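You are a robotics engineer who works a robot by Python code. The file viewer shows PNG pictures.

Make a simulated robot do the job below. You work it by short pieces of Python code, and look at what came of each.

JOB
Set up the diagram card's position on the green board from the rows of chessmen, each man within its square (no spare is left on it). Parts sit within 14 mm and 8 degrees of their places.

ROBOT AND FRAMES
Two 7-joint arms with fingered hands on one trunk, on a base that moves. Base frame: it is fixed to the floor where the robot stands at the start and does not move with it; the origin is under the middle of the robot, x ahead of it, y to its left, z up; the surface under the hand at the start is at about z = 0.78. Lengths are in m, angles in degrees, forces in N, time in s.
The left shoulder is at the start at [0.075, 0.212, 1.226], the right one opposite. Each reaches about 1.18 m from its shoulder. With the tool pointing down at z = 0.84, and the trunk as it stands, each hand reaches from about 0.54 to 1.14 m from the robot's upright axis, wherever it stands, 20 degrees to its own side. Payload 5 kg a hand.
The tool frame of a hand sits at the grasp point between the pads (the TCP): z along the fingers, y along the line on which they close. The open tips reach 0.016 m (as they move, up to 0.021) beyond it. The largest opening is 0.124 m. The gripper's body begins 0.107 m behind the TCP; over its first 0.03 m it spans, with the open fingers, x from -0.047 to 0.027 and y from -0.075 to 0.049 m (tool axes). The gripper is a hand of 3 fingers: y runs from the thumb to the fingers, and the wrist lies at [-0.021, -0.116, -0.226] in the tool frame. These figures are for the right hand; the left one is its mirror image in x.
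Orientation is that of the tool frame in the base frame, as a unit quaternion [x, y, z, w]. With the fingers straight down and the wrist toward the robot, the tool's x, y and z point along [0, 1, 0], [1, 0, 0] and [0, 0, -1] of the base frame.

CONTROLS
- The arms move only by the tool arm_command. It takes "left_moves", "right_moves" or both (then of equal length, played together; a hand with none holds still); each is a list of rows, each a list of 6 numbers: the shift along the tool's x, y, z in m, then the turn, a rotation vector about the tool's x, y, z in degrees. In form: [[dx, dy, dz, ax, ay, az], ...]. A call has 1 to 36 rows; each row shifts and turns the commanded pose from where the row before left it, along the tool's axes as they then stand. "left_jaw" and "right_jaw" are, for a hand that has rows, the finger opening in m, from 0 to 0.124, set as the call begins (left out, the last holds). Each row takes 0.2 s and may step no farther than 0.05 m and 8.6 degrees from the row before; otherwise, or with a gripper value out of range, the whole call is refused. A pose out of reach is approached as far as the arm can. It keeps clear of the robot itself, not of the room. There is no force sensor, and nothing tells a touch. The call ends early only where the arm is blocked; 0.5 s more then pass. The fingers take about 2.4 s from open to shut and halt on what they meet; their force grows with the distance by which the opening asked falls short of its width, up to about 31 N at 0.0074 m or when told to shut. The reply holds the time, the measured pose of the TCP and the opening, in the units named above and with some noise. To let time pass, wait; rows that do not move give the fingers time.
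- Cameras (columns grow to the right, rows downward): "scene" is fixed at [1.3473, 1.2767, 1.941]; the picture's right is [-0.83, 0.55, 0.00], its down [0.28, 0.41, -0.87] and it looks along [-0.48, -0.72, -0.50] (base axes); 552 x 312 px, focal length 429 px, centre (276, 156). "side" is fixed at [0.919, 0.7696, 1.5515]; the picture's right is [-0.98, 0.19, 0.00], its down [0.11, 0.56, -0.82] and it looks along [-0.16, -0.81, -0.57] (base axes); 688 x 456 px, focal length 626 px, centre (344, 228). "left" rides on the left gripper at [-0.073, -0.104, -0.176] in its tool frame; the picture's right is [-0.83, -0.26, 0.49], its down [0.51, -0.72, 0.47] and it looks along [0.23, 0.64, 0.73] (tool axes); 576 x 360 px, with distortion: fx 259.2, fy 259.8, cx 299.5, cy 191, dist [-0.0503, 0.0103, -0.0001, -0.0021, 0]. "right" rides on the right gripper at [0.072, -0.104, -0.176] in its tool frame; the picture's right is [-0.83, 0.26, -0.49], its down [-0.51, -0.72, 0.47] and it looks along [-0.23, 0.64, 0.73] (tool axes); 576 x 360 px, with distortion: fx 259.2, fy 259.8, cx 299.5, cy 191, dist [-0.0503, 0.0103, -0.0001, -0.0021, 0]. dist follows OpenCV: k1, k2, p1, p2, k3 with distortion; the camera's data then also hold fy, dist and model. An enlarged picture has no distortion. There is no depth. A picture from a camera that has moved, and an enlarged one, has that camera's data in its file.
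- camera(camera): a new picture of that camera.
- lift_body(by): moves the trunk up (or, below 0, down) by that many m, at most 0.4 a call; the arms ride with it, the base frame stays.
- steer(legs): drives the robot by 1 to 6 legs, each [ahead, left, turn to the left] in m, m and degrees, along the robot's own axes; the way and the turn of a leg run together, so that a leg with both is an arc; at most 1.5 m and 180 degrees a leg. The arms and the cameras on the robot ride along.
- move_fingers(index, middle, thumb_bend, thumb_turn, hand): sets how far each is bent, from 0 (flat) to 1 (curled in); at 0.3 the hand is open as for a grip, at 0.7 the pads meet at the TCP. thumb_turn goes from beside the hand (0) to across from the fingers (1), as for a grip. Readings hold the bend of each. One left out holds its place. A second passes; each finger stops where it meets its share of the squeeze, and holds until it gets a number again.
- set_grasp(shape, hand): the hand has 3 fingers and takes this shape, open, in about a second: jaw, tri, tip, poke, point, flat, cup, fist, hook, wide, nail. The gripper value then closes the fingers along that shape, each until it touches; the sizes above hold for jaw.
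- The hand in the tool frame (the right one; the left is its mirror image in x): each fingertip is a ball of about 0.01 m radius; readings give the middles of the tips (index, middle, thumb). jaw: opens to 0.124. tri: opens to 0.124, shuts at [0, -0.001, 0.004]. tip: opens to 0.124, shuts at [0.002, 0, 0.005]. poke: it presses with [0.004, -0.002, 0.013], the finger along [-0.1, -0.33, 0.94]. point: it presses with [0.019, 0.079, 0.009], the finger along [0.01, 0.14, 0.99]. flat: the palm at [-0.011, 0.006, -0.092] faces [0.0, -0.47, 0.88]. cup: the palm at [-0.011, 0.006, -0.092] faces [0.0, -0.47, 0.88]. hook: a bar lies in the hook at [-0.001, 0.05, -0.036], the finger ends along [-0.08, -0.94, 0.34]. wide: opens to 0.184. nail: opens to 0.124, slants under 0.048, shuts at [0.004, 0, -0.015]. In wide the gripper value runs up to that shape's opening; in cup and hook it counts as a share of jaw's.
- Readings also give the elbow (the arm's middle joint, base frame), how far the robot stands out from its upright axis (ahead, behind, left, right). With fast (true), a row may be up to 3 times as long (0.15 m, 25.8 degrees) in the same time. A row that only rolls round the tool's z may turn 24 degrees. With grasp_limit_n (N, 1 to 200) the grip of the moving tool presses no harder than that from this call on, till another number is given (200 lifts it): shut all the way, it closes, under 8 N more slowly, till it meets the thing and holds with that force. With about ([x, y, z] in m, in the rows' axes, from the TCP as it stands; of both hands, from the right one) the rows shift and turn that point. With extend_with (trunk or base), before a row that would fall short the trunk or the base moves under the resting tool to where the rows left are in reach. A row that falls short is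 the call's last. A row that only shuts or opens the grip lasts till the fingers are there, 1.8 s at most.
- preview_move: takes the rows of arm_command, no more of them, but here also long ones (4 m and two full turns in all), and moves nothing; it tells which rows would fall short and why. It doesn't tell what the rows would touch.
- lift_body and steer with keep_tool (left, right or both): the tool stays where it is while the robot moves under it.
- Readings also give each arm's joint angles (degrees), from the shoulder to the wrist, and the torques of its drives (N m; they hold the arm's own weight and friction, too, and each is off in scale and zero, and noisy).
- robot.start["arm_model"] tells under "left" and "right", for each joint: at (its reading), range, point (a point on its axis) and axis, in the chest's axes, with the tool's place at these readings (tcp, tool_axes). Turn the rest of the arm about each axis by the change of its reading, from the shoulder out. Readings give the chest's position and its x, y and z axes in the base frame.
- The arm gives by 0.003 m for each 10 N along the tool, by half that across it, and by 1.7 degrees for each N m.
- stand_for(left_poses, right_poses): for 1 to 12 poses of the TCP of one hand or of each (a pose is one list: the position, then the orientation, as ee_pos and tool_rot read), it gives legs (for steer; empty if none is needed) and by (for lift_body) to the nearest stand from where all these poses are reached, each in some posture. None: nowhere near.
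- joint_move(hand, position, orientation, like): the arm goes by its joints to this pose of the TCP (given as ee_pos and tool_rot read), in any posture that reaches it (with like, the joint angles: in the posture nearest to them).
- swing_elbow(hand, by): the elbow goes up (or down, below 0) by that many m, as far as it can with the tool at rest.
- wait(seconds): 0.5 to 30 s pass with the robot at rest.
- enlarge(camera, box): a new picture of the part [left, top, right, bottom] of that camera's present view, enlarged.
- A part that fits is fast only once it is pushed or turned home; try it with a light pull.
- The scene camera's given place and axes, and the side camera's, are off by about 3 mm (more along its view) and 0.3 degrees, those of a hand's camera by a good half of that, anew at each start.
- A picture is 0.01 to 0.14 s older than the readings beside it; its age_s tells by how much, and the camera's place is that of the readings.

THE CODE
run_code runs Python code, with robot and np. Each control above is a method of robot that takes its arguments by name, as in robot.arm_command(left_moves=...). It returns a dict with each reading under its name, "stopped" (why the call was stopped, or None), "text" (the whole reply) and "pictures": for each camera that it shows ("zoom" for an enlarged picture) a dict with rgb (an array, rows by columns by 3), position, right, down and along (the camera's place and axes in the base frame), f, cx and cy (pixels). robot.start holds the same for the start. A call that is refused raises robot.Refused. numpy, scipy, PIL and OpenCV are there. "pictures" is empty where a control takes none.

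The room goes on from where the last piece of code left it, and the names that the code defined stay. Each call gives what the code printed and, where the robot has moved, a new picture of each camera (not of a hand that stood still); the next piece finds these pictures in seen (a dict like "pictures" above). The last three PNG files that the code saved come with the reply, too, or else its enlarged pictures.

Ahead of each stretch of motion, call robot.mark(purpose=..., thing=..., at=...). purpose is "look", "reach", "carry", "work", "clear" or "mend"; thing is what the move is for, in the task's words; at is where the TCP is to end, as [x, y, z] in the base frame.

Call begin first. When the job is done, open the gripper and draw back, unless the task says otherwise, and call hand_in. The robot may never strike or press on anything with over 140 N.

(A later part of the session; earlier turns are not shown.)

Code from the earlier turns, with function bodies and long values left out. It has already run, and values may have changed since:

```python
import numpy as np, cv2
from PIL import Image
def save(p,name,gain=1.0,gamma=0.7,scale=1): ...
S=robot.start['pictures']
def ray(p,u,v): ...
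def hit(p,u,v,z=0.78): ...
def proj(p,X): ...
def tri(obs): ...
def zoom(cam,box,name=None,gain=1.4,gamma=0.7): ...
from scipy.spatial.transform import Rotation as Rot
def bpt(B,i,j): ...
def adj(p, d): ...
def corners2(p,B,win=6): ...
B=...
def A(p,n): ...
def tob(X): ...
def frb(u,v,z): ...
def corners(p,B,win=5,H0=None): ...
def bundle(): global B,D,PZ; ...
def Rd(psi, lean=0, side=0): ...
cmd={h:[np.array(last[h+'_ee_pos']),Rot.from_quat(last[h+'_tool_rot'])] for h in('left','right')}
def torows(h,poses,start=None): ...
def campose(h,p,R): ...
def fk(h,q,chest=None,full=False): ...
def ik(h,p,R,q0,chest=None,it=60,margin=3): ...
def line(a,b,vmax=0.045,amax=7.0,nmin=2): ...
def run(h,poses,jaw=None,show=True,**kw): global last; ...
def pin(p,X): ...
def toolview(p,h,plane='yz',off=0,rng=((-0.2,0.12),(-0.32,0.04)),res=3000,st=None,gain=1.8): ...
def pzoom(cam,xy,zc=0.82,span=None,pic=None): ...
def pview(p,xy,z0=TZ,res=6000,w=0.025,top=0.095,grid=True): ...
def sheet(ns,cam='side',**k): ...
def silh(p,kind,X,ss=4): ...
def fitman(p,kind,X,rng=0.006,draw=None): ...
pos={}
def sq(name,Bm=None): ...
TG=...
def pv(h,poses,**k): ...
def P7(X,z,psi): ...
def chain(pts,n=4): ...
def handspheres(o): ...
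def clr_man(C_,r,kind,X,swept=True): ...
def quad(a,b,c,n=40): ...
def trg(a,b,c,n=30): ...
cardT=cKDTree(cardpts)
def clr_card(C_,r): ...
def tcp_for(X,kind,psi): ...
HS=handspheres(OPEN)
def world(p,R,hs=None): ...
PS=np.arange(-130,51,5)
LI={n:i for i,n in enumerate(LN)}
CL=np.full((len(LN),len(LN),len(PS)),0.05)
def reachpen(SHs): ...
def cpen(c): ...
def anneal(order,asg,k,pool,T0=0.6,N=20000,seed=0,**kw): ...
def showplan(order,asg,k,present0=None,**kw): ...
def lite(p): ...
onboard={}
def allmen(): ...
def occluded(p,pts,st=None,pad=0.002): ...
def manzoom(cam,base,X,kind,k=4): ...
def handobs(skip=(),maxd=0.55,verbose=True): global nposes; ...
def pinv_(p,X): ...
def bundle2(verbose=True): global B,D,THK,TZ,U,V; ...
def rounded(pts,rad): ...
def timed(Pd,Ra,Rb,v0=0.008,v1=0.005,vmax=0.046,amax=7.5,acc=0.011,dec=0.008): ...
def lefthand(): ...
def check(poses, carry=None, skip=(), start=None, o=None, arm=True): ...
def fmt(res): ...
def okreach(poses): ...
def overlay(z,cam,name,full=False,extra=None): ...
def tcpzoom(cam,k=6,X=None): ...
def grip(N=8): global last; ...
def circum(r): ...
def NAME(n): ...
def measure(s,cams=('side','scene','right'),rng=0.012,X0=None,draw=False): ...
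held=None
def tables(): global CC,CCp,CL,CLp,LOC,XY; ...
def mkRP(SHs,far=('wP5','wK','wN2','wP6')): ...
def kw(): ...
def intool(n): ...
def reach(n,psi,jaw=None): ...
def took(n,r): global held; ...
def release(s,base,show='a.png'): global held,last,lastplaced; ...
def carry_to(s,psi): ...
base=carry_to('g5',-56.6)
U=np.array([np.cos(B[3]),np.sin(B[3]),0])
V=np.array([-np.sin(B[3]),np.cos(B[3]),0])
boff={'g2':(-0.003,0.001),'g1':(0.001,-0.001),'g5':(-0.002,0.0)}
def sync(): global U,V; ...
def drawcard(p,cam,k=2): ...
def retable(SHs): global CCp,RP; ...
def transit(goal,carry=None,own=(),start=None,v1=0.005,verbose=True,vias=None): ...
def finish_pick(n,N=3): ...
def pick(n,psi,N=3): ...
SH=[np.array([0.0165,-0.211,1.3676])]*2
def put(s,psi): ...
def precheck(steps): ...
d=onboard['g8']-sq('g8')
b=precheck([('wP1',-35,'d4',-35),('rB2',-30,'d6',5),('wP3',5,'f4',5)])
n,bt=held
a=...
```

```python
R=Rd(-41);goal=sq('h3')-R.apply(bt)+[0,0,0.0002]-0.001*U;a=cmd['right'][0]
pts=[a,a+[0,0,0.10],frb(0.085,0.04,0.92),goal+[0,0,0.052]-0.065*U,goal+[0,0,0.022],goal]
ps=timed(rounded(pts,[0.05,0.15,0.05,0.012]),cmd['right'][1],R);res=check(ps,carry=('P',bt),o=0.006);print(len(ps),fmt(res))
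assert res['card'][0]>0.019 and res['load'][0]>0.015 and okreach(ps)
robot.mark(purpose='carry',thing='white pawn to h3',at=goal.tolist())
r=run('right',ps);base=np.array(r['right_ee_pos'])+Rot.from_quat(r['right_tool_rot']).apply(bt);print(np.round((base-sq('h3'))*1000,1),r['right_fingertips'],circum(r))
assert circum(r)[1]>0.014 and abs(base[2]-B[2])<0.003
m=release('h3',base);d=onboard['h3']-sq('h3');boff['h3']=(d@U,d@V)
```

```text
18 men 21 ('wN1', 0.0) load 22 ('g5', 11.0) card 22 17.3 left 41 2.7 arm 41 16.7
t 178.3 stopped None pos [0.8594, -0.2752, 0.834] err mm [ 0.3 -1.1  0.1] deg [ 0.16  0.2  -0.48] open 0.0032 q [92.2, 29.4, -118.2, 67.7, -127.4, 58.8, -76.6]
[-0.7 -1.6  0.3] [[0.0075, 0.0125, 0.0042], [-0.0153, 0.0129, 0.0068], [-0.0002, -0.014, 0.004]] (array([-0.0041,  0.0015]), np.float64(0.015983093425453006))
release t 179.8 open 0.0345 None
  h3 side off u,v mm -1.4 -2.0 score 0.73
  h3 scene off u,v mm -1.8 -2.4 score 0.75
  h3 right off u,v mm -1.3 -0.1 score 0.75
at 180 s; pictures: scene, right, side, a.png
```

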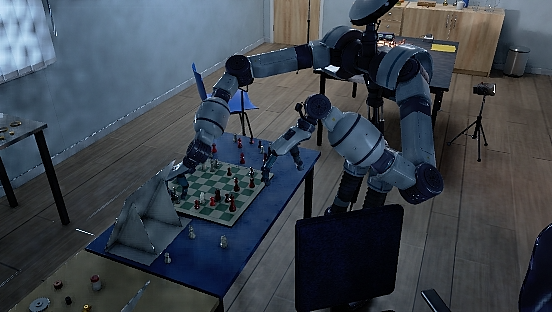

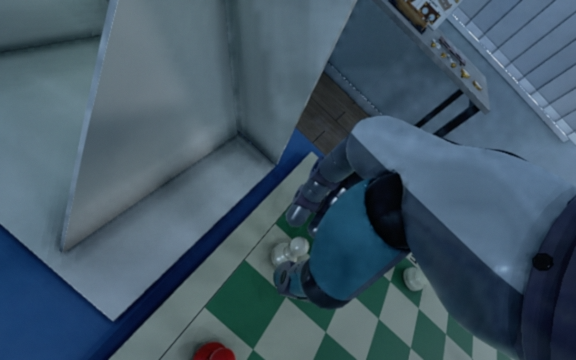

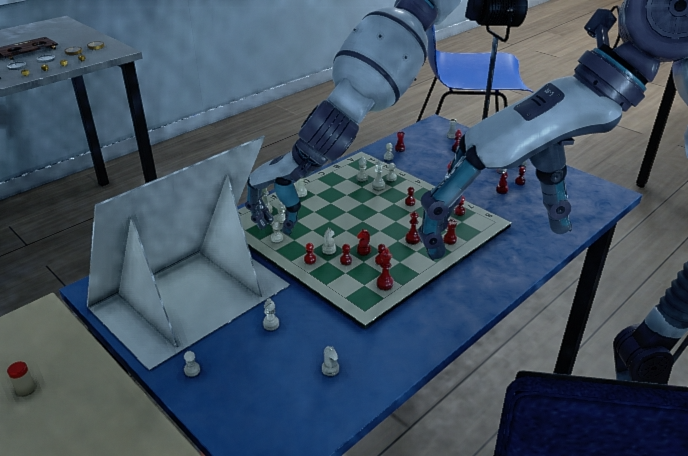

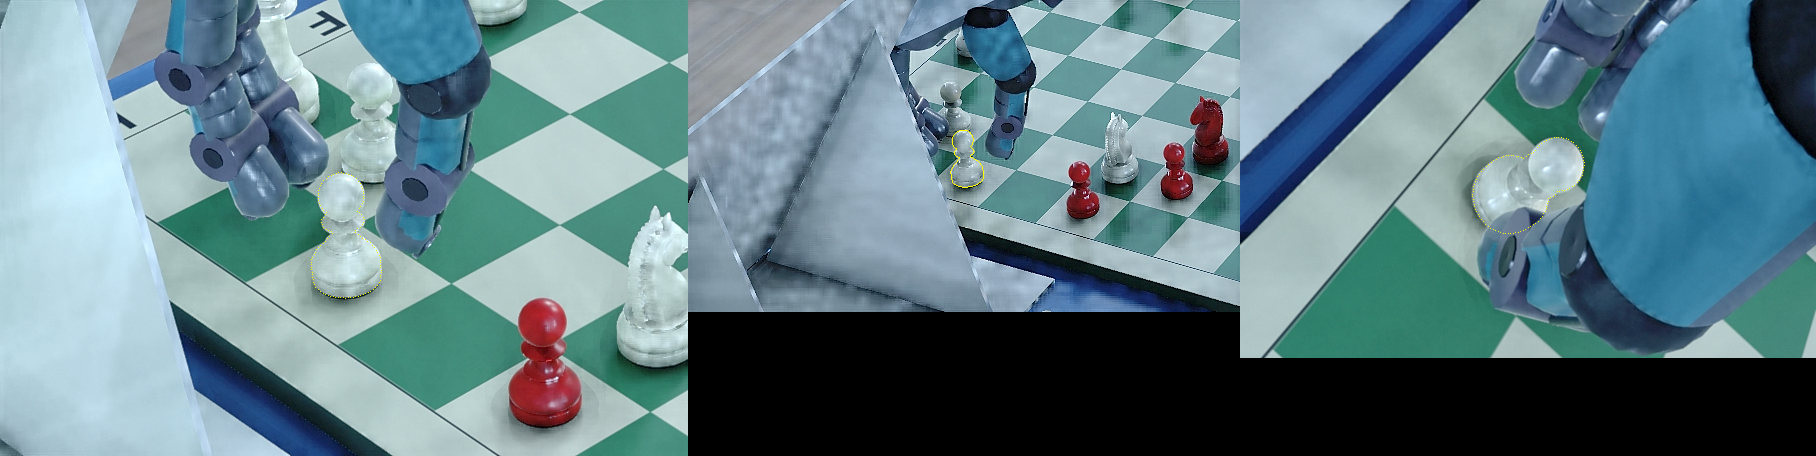

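```python
retable(SH)
pres=[LI[n] for n in list(pos)+list(onboard)]
print('     ',' '.join('%4d'%p for p in PS[::2]))
for a in ('wP1','rB2','wP3','wP4','d4','d6','f4'):
    c=CL[LI[a],pres].min(0);print('%5s'%a,' '.join('%4d'%(x*1000) for x in c[::2]))
for st in ([('wP1',-45,'f4',-50),('rB2',-90,'d6',-102),('wP3',-115,'d4',-110)],[('wP1',-45,'f4',-50),('rB2',-100,'d6',-110),('wP3',-120,'d4',-115)],[('wP1',-35,'d4',-25),('rB2',-5,'d6',5),('wP3',5,'f4',5)]):
    print(st,precheck(st))
```

```text
-130 -120 -110 -100  -90  -80  -70  -60  -50  -40  -30  -20  -10    0   10   20   30   40   50
  wP1   -8  -10   -6    0    7   14   21   26   31   36   41   36   30   23   16   10    4    0   -2
  rB2   50   50   50   50   50   50   50   50   50   50   50   50   50   50   50   50   50   50   50
  wP3    6    7    6    3    3    7   11   10   12   16   20   26   22   17   13   11   11   14   18
  wP4   18   23   20   13    8    3    0    2    2   -1   -1    1    5    5    8    4    2    4    8
   d4   42   38   36   38   42   49   50   50   50   50   50   50   50   50   50   50   50   50   48
   d6   29   24   18   12    5   -1   -7  -11  -12  -11   -5    1    8   13   18   23   22   17   12
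   f4   17   11    6    3    2    5    9   15   22   29   35   41   38   33   25   18   10    4    0
[('wP1', -45, 'f4', -50), ('rB2', -90, 'd6', -102), ('wP3', -115, 'd4', -110)] every row is in reach
[('wP1', -45, 'f4', -50), ('rB2', -100, 'd6', -110), ('wP3', -120, 'd4', -115)] every row is in reach
[('wP1', -35, 'd4', -25), ('rB2', -5, 'd6', 5), ('wP3', 5, 'f4', 5)] right hand would fall short: row 9, 15 (row 9: joint 3, 5 at its end (1 is at the shoulder); short by 0.031 m and 0.0 degrees; another posture of the arm reaches the last pose; with extend_with the robot looks for a place from which the rows are in reach)
at 180 s; pictures: scene, side
```

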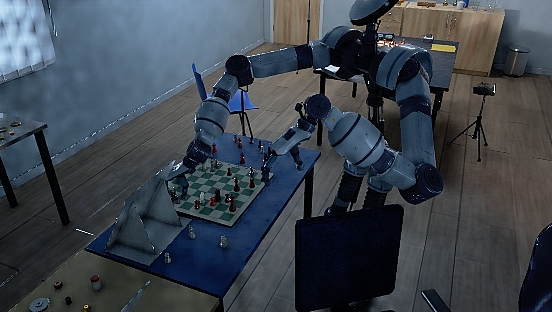

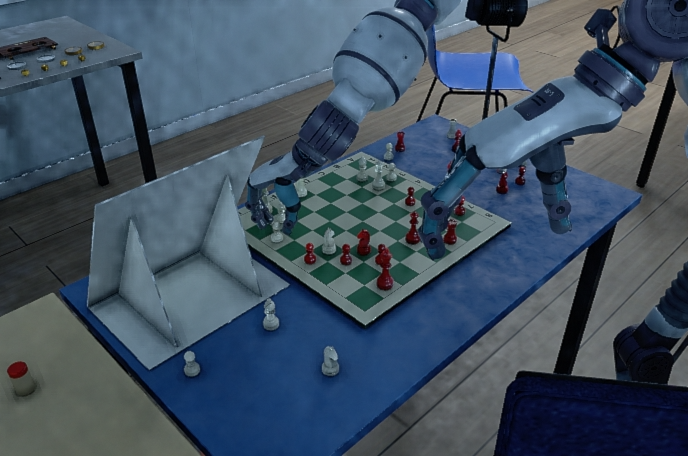

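```python
print(precheck([('wP1',-45,'f4',-50),('rB2',-100,'d6',-110),('wP4',-120,'d4',-115)]))
print(precheck([('wP1',-45,'f4',-50),('rB2',-100,'d6',-110),('wP4',-125,'d4',-120)]))
pg,Rg=tcp_for(pos['wP1'],'P',-45);a=cmd['right'][0]
pts=[a,a+[0,0,0.038],a+[0,0,0.062]-0.08*U,[*(frb(-0.1,-0.1,0)[:2]),0.92],pg+[0,0,0.095],pg]
ps=timed(rounded(pts,[0.016,0.05,0.1,0.05]),cmd['right'][1],Rg)
res=check(ps,skip=['h3','wP1']);own=check(ps,skip=[n for n in allmen() if n not in('h3','wP1')],arm=False);print(len(ps),fmt(res),'own',own['men'])
assert res['card'][0]>0.017 and res['men'][0]>0.015 and own['men'][0]>0.005 and okreach(ps)
robot.mark(purpose='reach',thing='white pawn',at=pg.tolist())
r=run('right',ps);finish_pick('wP1',2.5);put('f4',-50)
```

```text
every row is in reach
every row is in reach
18 men 33 ('g2', 0.0) load 1000 card 21 0.0 left 399 arm 40 0.7 own (np.float64(0.008605308023650312), ('h3', 0.0))
t 183.9 stopped None pos [0.5437, -0.592, 0.8223] err mm [-0.6 -1.   0.2] deg [0.11 0.04 0.03] open 0.0347 q [92.9, 78.1, -123.8, 104.5, -151.6, 52.5, -72.7]
wP1 in tool mm [-4.8  0.9 38.7] vs map [-0.5 -1.6] score 0.82
grip t 185.6 open 0.0053 [[0.0088, 0.01, 0.0049], [-0.0155, 0.0112, 0.0051], [-0.0004, -0.0168, 0.0027]] [0.5434, -0.592, 0.8226] None
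held at [-3.9 -0.6] radius 16.6
path up 0.08 via None rows 16 men 22 ('g5', 15.7) load 20 ('b3', 7.0) card 100 left 385 arm 134 own 1000 None
t 189.2 stopped None pos [0.7502, -0.288, 0.8345] err mm [ 0.   0.4 -0.2] deg [-0.07 -0.15 -0.01] open 0.0031 q [89.7, 39.6, -113.2, 87.8, -136.0, 73.4, -62.2]
base off mm [0.1 0.3 0.5] [[0.0092, 0.0088, 0.0044], [-0.0155, 0.0088, 0.005], [0.0, -0.0159, 0.0035]] elbow [0.3966, -0.4909, 1.2835]
release t 190.8 open 0.032 None
  f4 side off u,v mm -2.0 -0.3 score 0.72
  f4 scene off u,v mm -2.4 -0.7 score 0.67
  f4 right off u,v mm -1.3 0.7 score 0.72
at 191 s; pictures: scene, right, side, b.png, a.png
```

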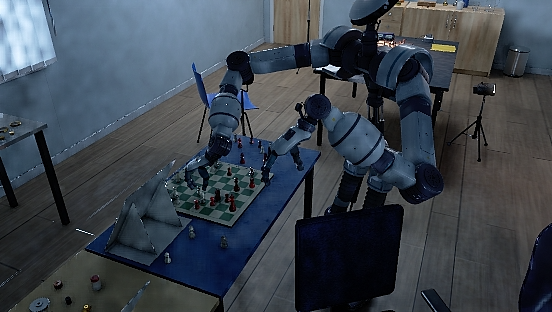

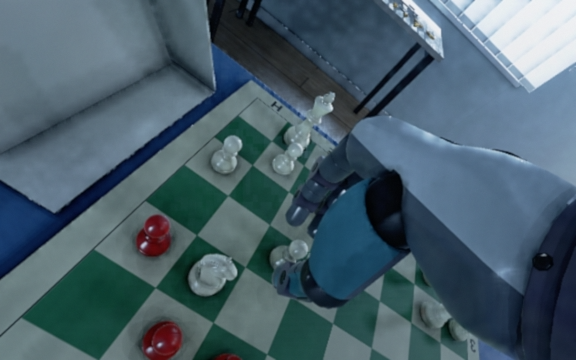

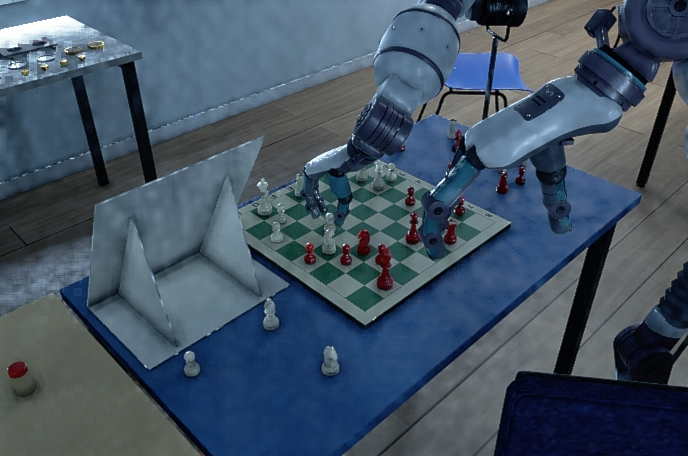

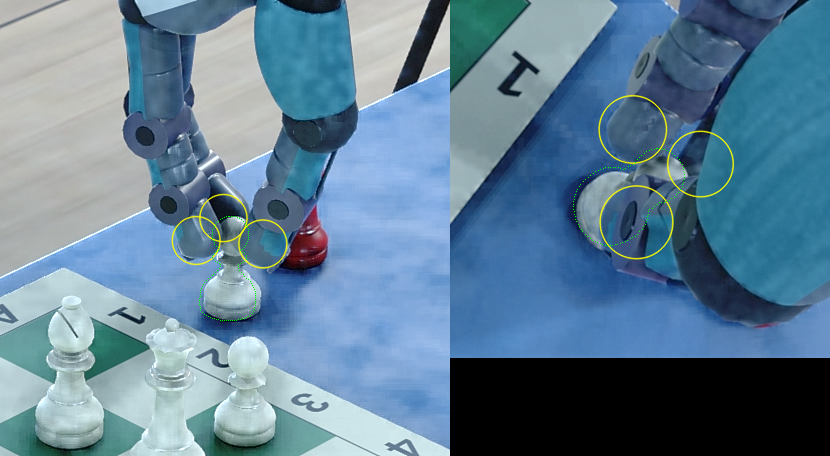

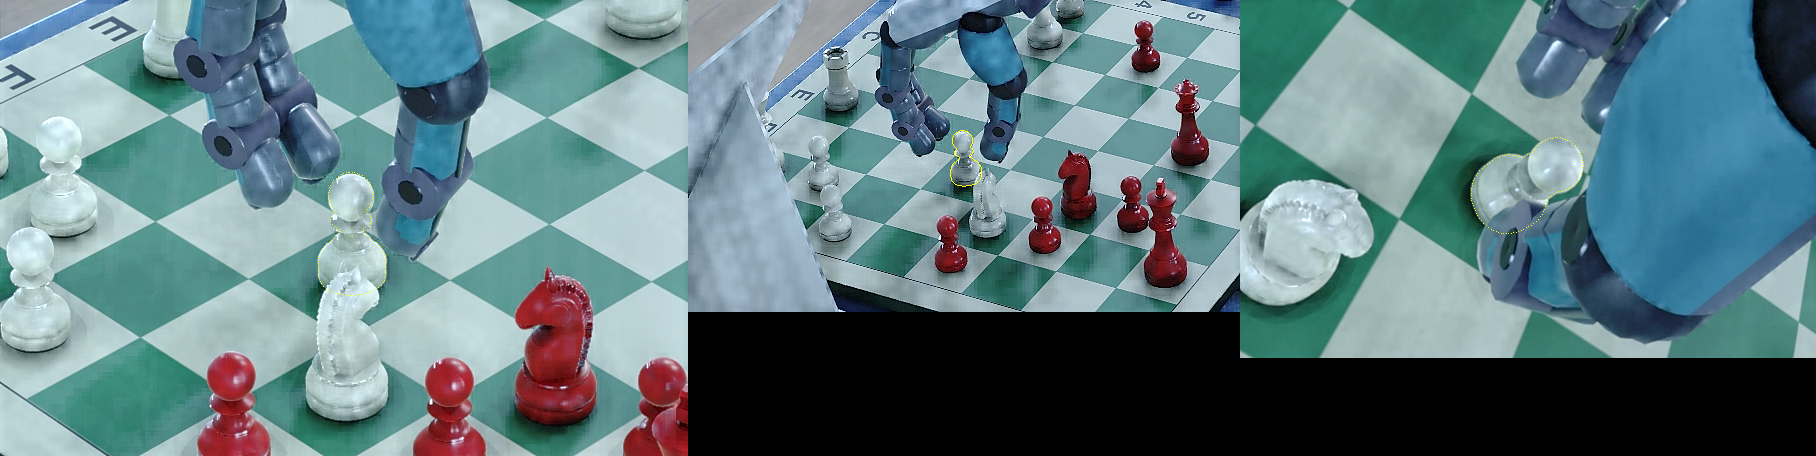

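```python
pick('rB2',-100,2.5);put('d6',-110)
p=handobs();bundle2();sync()
```

```text
path up 0.06 via None rows 15 men 24 ('g5', 0.0) load 1000 card 104 left 382 arm 136 own 10 ('rB2', 14.7)
t 194.2 stopped None pos [0.4332, -0.4445, 0.8334] err mm [-1.5  0.1  1. ] deg [ 0.1  -0.12 -0.21] open 0.0321 q [84.9, 66.5, -115.6, 118.6, -128.3, 95.1, -16.2]
rB2 in tool mm [-4.   0.7 49.8] vs map [-1.  -0.3] score 0.77
grip t 195.6 open 0.0088 [[0.0071, 0.0124, 0.005], [-0.0162, 0.0113, 0.0046], [0.0009, -0.0157, 0.0023]] [0.4331, -0.4445, 0.8335] None
held at [-4.   0.1] radius 16.6
path up 0.06 via None rows 13 men 18 ('d7', 12.3) load 16 ('d7', 12.7) card 124 left 322 arm 159 own 1000 None
t 198.7 stopped None pos [0.6118, -0.2643, 0.8435] err mm [-0.7 -0.4 -2.1] deg [-0.11  0.02  0.08] open 0.0077 q [89.9, 36.3, -112.7, 92.8, -106.4, 98.8, -8.4]
base off mm [-0.7 -0.5 -1.4] [[0.0081, 0.0133, 0.0038], [-0.0162, 0.0127, 0.0053], [-0.0002, -0.0158, 0.0045]] elbow [0.4111, -0.47, 1.2816]
release t 200.2 open 0.0319 None
  d6 side off u,v mm -1.8 -1.0 score 0.68
  d6 scene off u,v mm 14.6 10.2 score 0.62
  d6 right off u,v mm -3.5 -2.2 score 0.79
corners 24 | rR1 [-1.1 -3.4] 0.93
B [ 0.6706 -0.3115  0.795   0.5836  0.05  ] thk 0.0115 sd [0.0002 0.0002 0.0014 0.0006 0.    ] rms 0.51 men moved mm [-0.  -0.1] 0.1 Dright [ 0.0025 -0.0004 -0.0053  0.0018  0.0017 -0.002 ]
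at 200 s; pictures: scene, right, side, b.png, a.png
```

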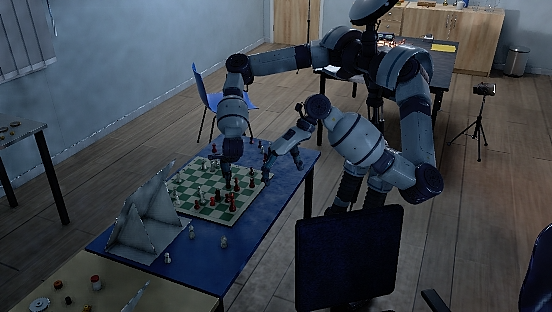

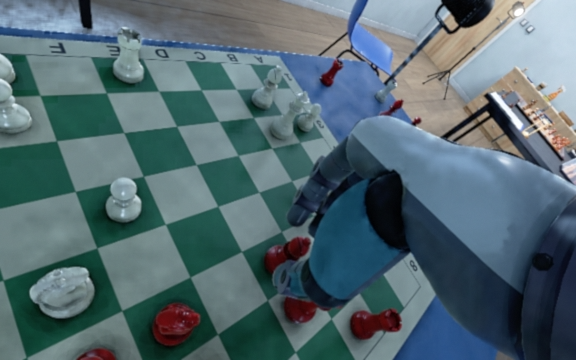

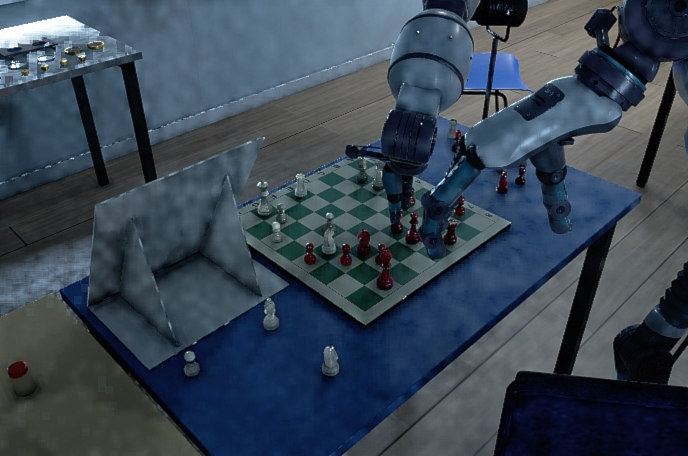

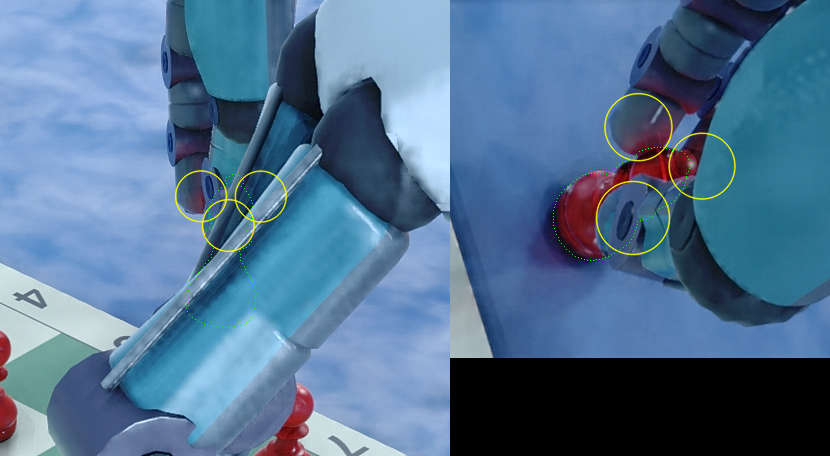

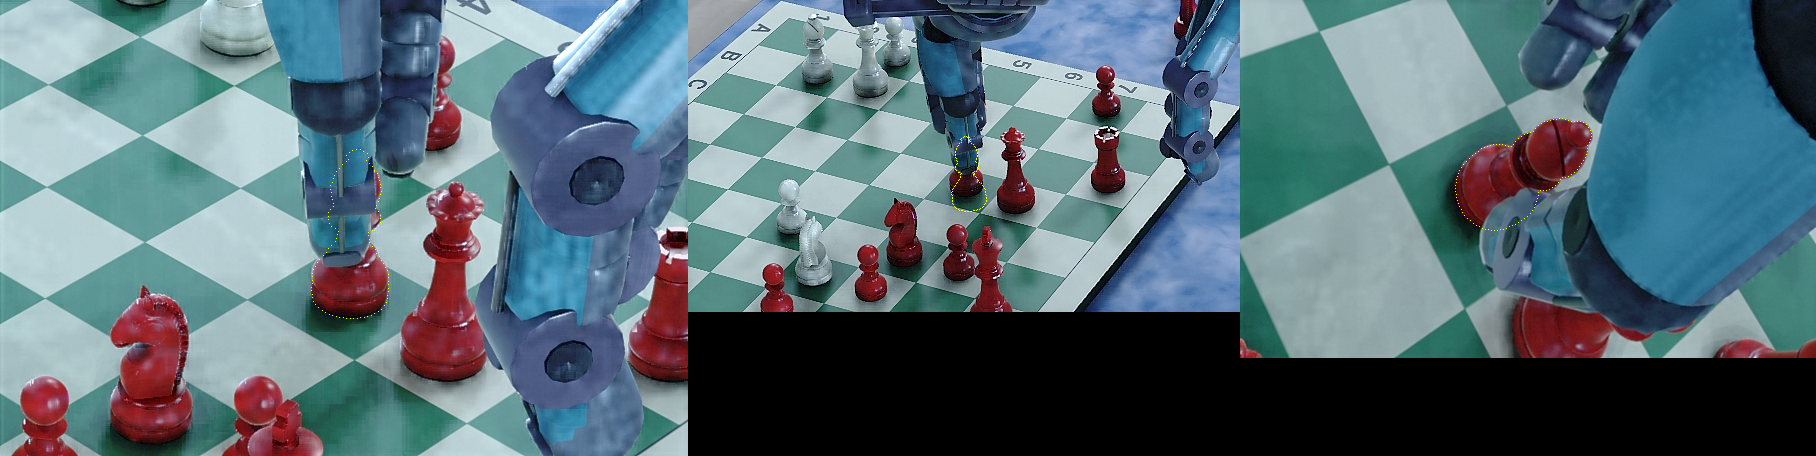

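```python
print(precheck([('wP4',-122,'d4',-115)]))
pick('wP4',-122,2.5);put('d4',-115)
```

```text
every row is in reach
path up 0.06 via None rows 17 men 18 ('d7', 0.0) load 1000 card 123 left 319 arm 159 own 9 ('d6', 0.0)
t 204.0 stopped None pos [0.2256, -0.4952, 0.8207] err mm [-1.9  1.5 -1.1] deg [-0.3   0.2   0.06] open 0.0321 q [81.7, 83.3, -125.1, 131.4, -129.9, 91.9, 4.2]
wP4 in tool mm [-3.5  1.2 37.2] vs map [-1.7  0. ] score 0.65
grip t 205.5 open 0.0024 [[0.009, 0.0114, 0.0066], [-0.0153, 0.0119, 0.0052], [-0.0001, -0.0142, 0.004]] [0.2257, -0.4951, 0.8212] None
held at [-3.4  1.4] radius 15.9
path up 0.06 via None rows 18 men 23 ('wP3', 0.0) load 20 ('b5', 11.0) card 104 left 408 arm 103 own 1000 None
t 209.6 stopped None pos [0.6679, -0.3487, 0.8334] err mm [ 0.5 -1.7  0. ] deg [-0.25 -0.06 -0.07] open 0.0 q [86.0, 38.8, -107.2, 80.4, -109.3, 98.2, -17.8]
base off mm [ 0.6 -1.8  0.7] [[0.0091, 0.0098, 0.0052], [-0.0163, 0.013, 0.0048], [-0.0007, -0.0138, 0.0041]] elbow [0.3956, -0.4853, 1.2622]
release t 211.2 open 0.0329 None
  d4 side off u,v mm -3.8 -1.3 score 0.67
  d4 scene off u,v mm -5.4 -2.2 score 0.63
  d4 right off u,v mm -4.6 -1.9 score 0.65
at 211 s; pictures: scene, right, side, b.png, a.png
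```

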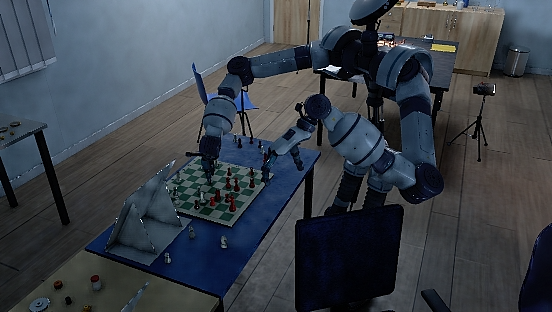

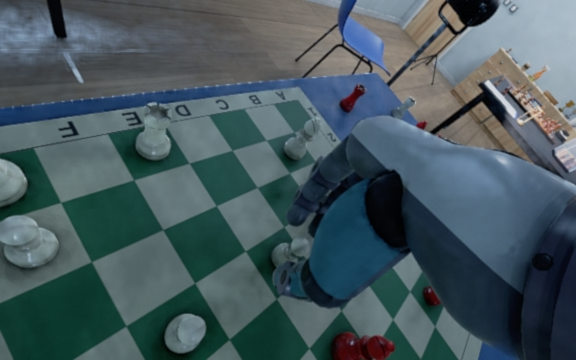

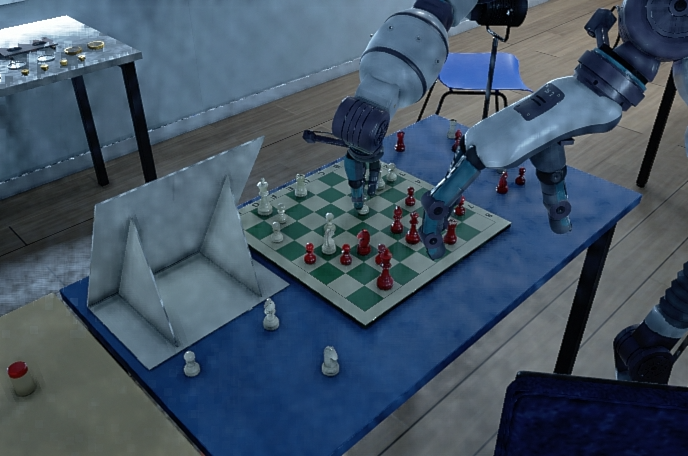

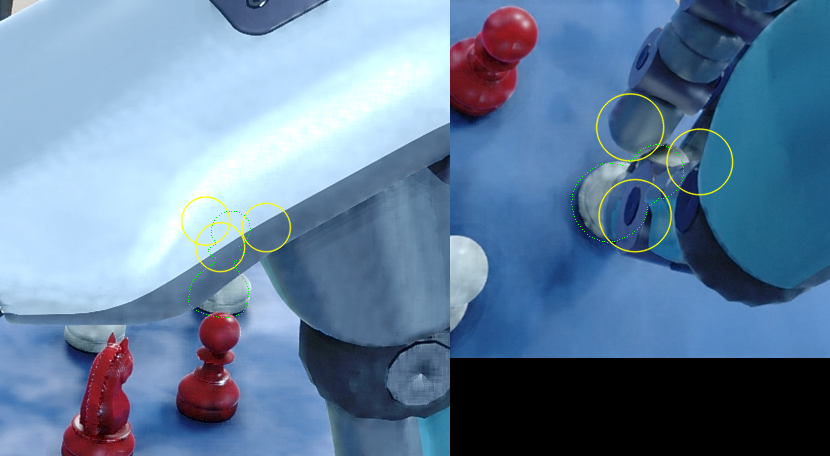

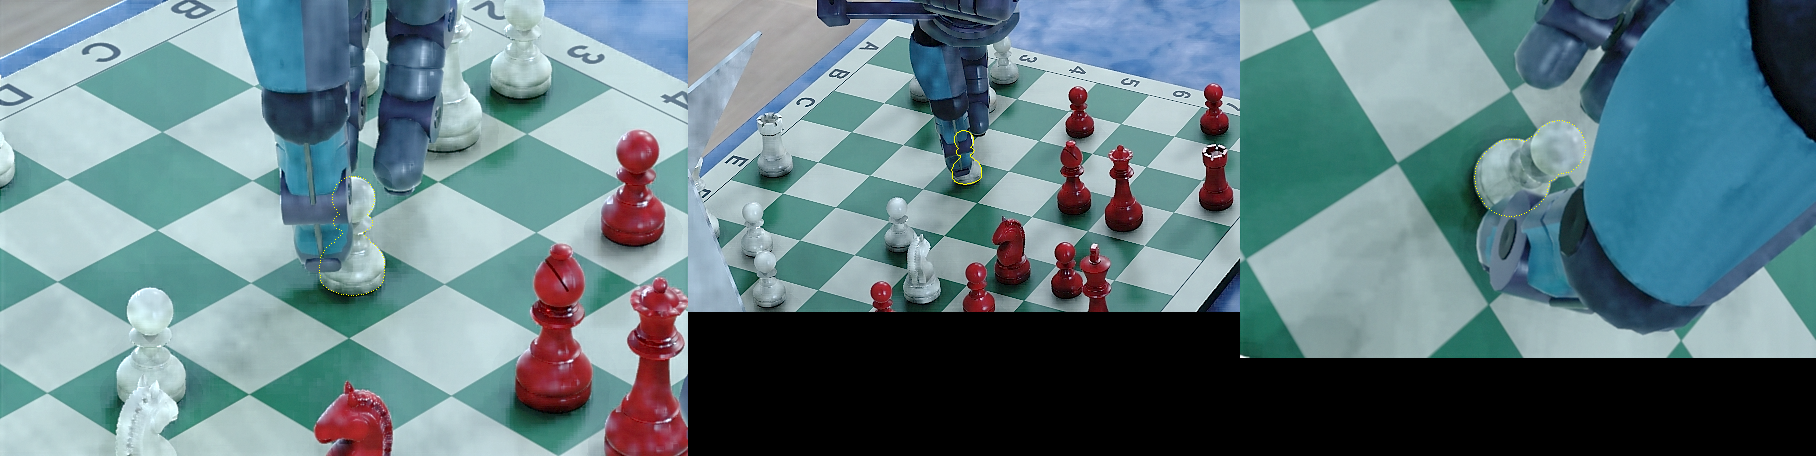

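```python
a=cmd['right'][0];Ra=cmd['right'][1];end=np.array([0.62,-0.47,1.08]);Re=Rd(-85)
ps=timed(rounded([a,a+[0,0,0.15],end],[0.08]),Ra,Re,v1=0.01)
print(len(ps),fmt(check(ps[:3],o=0.08,skip=['d4'])),'|',fmt(check(ps[3:],start=ps[2],o=0.124)),'| own',fmt(check(ps[:3],o=0.034)))
assert okreach(ps)
robot.mark(purpose='clear',thing='green board',at=end.tolist())
r=run('right',ps,jaw=0.124)
rep={}
for s in sorted(TG):
    print(s,TG[s]);rep[s]=measure(s,cams=('side','scene'),rng=0.007)
zf1=zoom('side',[225,135,515,330],'a.png');zf2=zoom('scene',[160,145,285,230],'b.png')
```

```text
10 men 25 ('b3', 0.0) load 1000 card 104 left 400 arm 104 | men 52 load 1000 card 114 left 386 arm 131 | own men 6 ('d4', 0.0) load 1000 card 104 left 400 arm 104
t 213.7 stopped None pos [0.6195, -0.4708, 1.08] err mm [-0.5 -0.8  0. ] deg [-0.12  0.11 -0.07] open 0.1161 q [115.1, 63.6, -116.3, 108.9, -116.3, 99.7, -50.2]
a3 wP
  a3 side off u,v mm -2.0 -2.5 score 0.71
  a3 scene off u,v mm 0.6 0.1 score 0.62
a7 rP
  a7 side off u,v mm -0.4 0.1 score 0.75
  a7 scene off u,v mm 0.7 0.7 score 0.95
b2 wB
  b2 side off u,v mm -2.1 -0.7 score 0.66
  b2 scene off u,v mm 13.9 9.5 score 0.57
b3 wQ
  b3 side off u,v mm -3.0 1.1 score 0.62
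  b3 scene off u,v mm -1.4 2.2 score 0.72
b5 rP
  b5 side off u,v mm -1.8 -0.8 score 0.96
  b5 scene off u,v mm -1.5 -0.5 score 0.99
c8 rR
  c8 side off u,v mm -1.0 0.2 score 0.88
  c8 scene off u,v mm -0.7 0.4 score 0.98
d4 wP
  d4 side off u,v mm -3.8 -1.7 score 0.83
  d4 scene off u,v mm -4.3 -2.2 score 0.76
d6 rB
  d6 side off u,v mm -1.9 -1.3 score 0.91
  d6 scene off u,v mm -1.0 -0.6 score 0.93
d7 rQ
  d7 side off u,v mm 1.8 -4.9 score 0.92
  d7 scene off u,v mm 2.3 -4.6 score 0.96
e1 wR
  e1 side off u,v mm -3.9 -1.8 score 0.76
  e1 scene off u,v mm -4.8 -1.7 score 0.70
f4 wP
  f4 side off u,v mm -1.7 -0.1 score 0.71
  f4 scene off u,v mm -2.3 -1.1 score 0.72
f6 rN
  f6 side off u,v mm -0.4 1.0 score 0.83
  f6 scene off u,v mm -0.0 1.3 score 0.87
f7 rP
  f7 side off u,v mm 0.2 -1.6 score 0.73
  f7 scene off u,v mm 0.6 -1.9 score 0.95
g1 wK
  g1 side off u,v mm 0.9 -1.1 score 0.70
  g1 scene off u,v mm 0.3 -1.4 score 0.33
g2 wP
  g2 side off u,v mm -3.1 0.8 score 0.64
  g2 scene off u,v mm -1.7 2.6 score 0.67
g5 wN
  g5 side off u,v mm -2.6 -0.5 score 0.96
  g5 scene off u,v mm -3.0 -0.7 score 0.97
g6 rP
  g6 side off u,v mm -0.5 1.2 score 0.95
  g6 scene off u,v mm -0.4 1.0 score 0.98
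g8 rK
  g8 side off u,v mm -3.9 0.7 score 0.84
  g8 scene off u,v mm -2.9 1.5 score 0.90
h3 wP
  h3 side off u,v mm -1.6 -2.3 score 0.74
  h3 scene off u,v mm -1.9 -2.6 score 0.74
h5 rP
  h5 side off u,v mm -2.4 -0.6 score 0.97
  h5 scene off u,v mm -2.1 -0.4 score 0.97
at 218 s; pictures: scene, right, side, a.png, b.png
```

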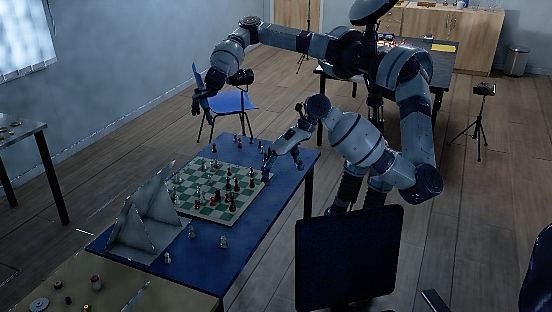

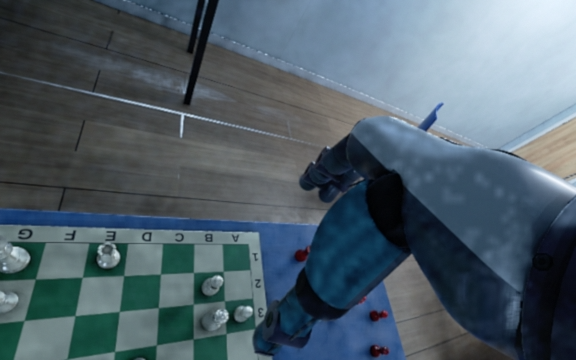

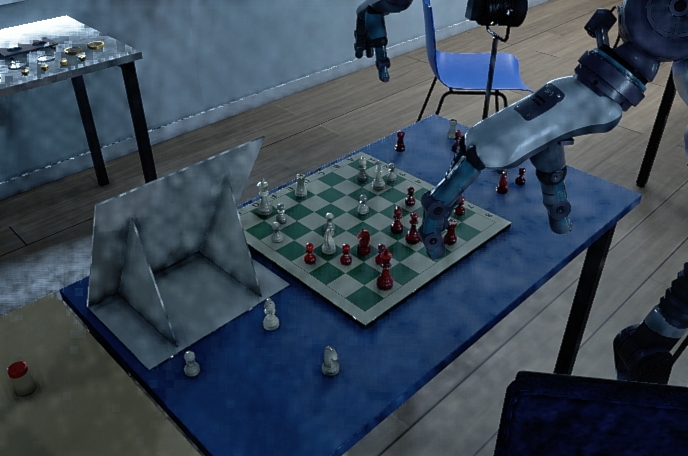

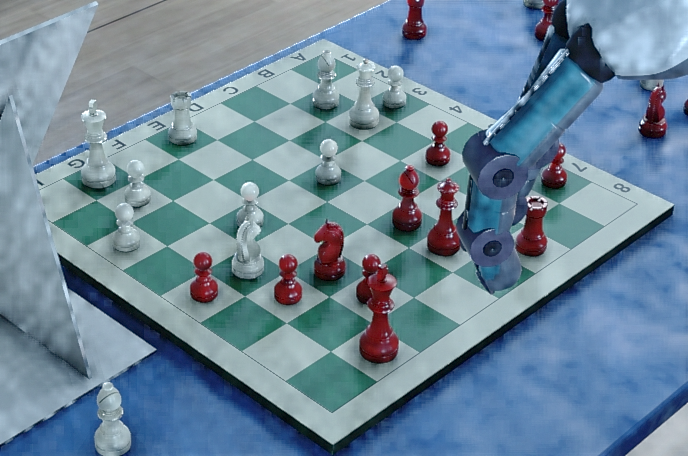

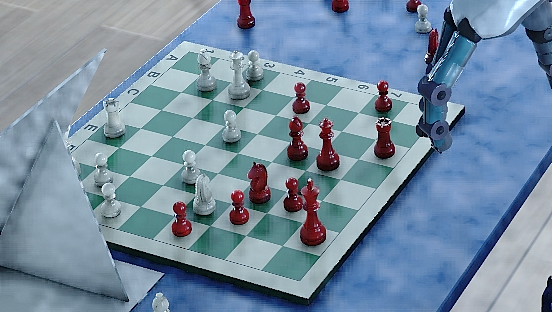

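```python
m=measure('b2',cams=('right',),rng=0.012)
ims=[]
for cam in('side','scene','right'):
    base=A(robot.camera(camera=cam)['pictures'][cam],cam);z=manzoom(cam,base,sq('b2'),'B',k=6);za=A(z,cam)
    im=overlay(z,cam,None,extra=[('B',sq('b2'))]);u,v=pinv_(za,sq('b2')+[0,0,0.025]);w=int(0.06*za['f']/np.linalg.norm(sq('b2')-za['position']))
    ims.append(cv2.resize(cv2.getRectSubPix(im,(2*w,2*w),(float(u),float(v))),(480,480),interpolation=cv2.INTER_CUBIC))
Image.fromarray(np.hstack(ims)).save('a.png')
for n,X in pos.items():
    base=A(robot.camera(camera='scene')['pictures']['scene'],'scene');z=manzoom('scene',base,X,n[1],k=6)
    Xf,s,_,_=fitman(A(z,'scene'),n[1],X,rng=0.004);print(n,np.round((Xf-X)[:2]*1000,1),round(s,2))
now=robot.camera(camera='side')['pictures']['side']
save(np.hstack([S['side']['rgb'][110:390,50:330],now['rgb'][110:390,50:330]]),'b.png',1.4,0.7,2)
zoom('scene',[195,120,300,185],'c.png')
```

```text
b2 right off u,v mm -1.4 0.2 score 0.99
rR1 [0.4 1.1] 0.98
wR1 [0.4 1.2] 0.84
rB1 [-0.3  0.2] 0.98
rP3 [-0.7 -1. ] 0.99
rP4 [ 0.2 -1.1] 0.92
wP3 [-0.5 -1.9] 0.77
rP5 [4.8 5.4] 0.5
rN2 [-1.1 -2.9] 0.83
wP5 [ 0.1 -0.1] 0.95
wB2 [-0.2 -0.4] 0.93
wN1 [0.3 0.3] 0.99
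at 222 s; pictures: a.png, b.png, c.png
```

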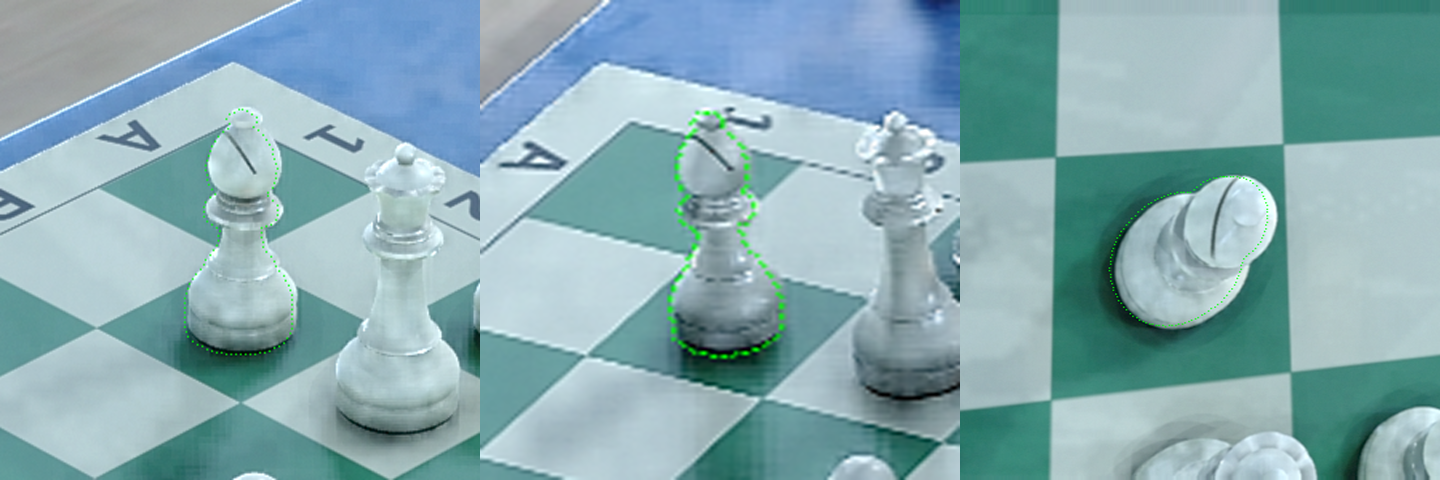

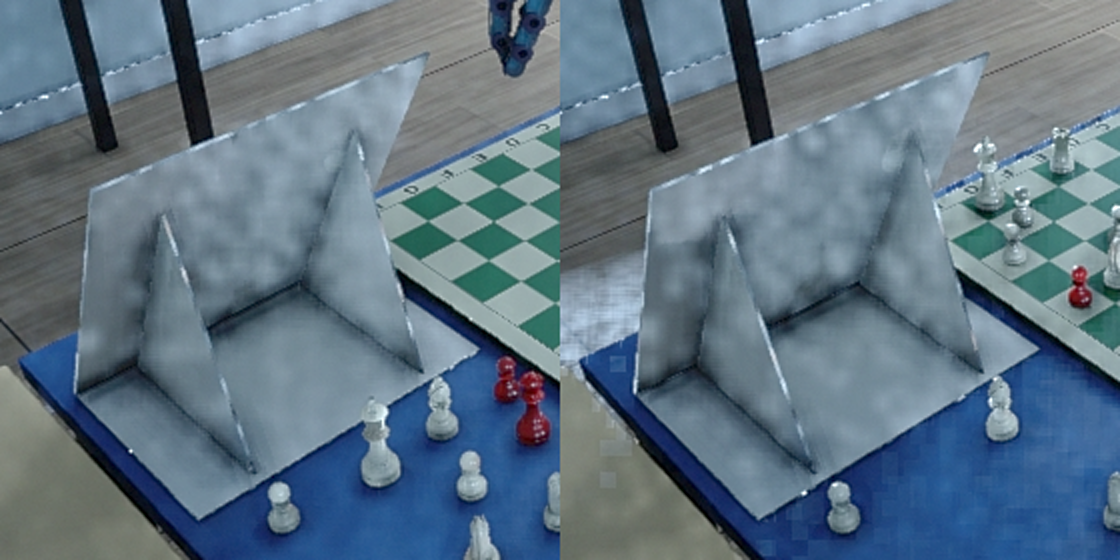

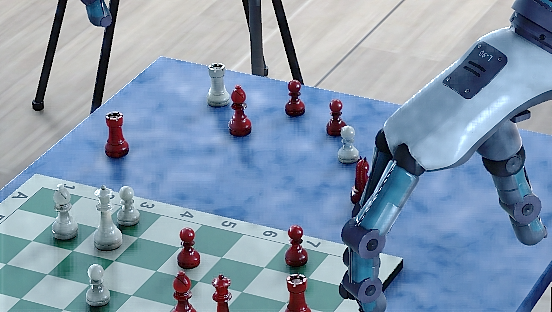

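Request:
hand_in()

```text
Handed in.
```

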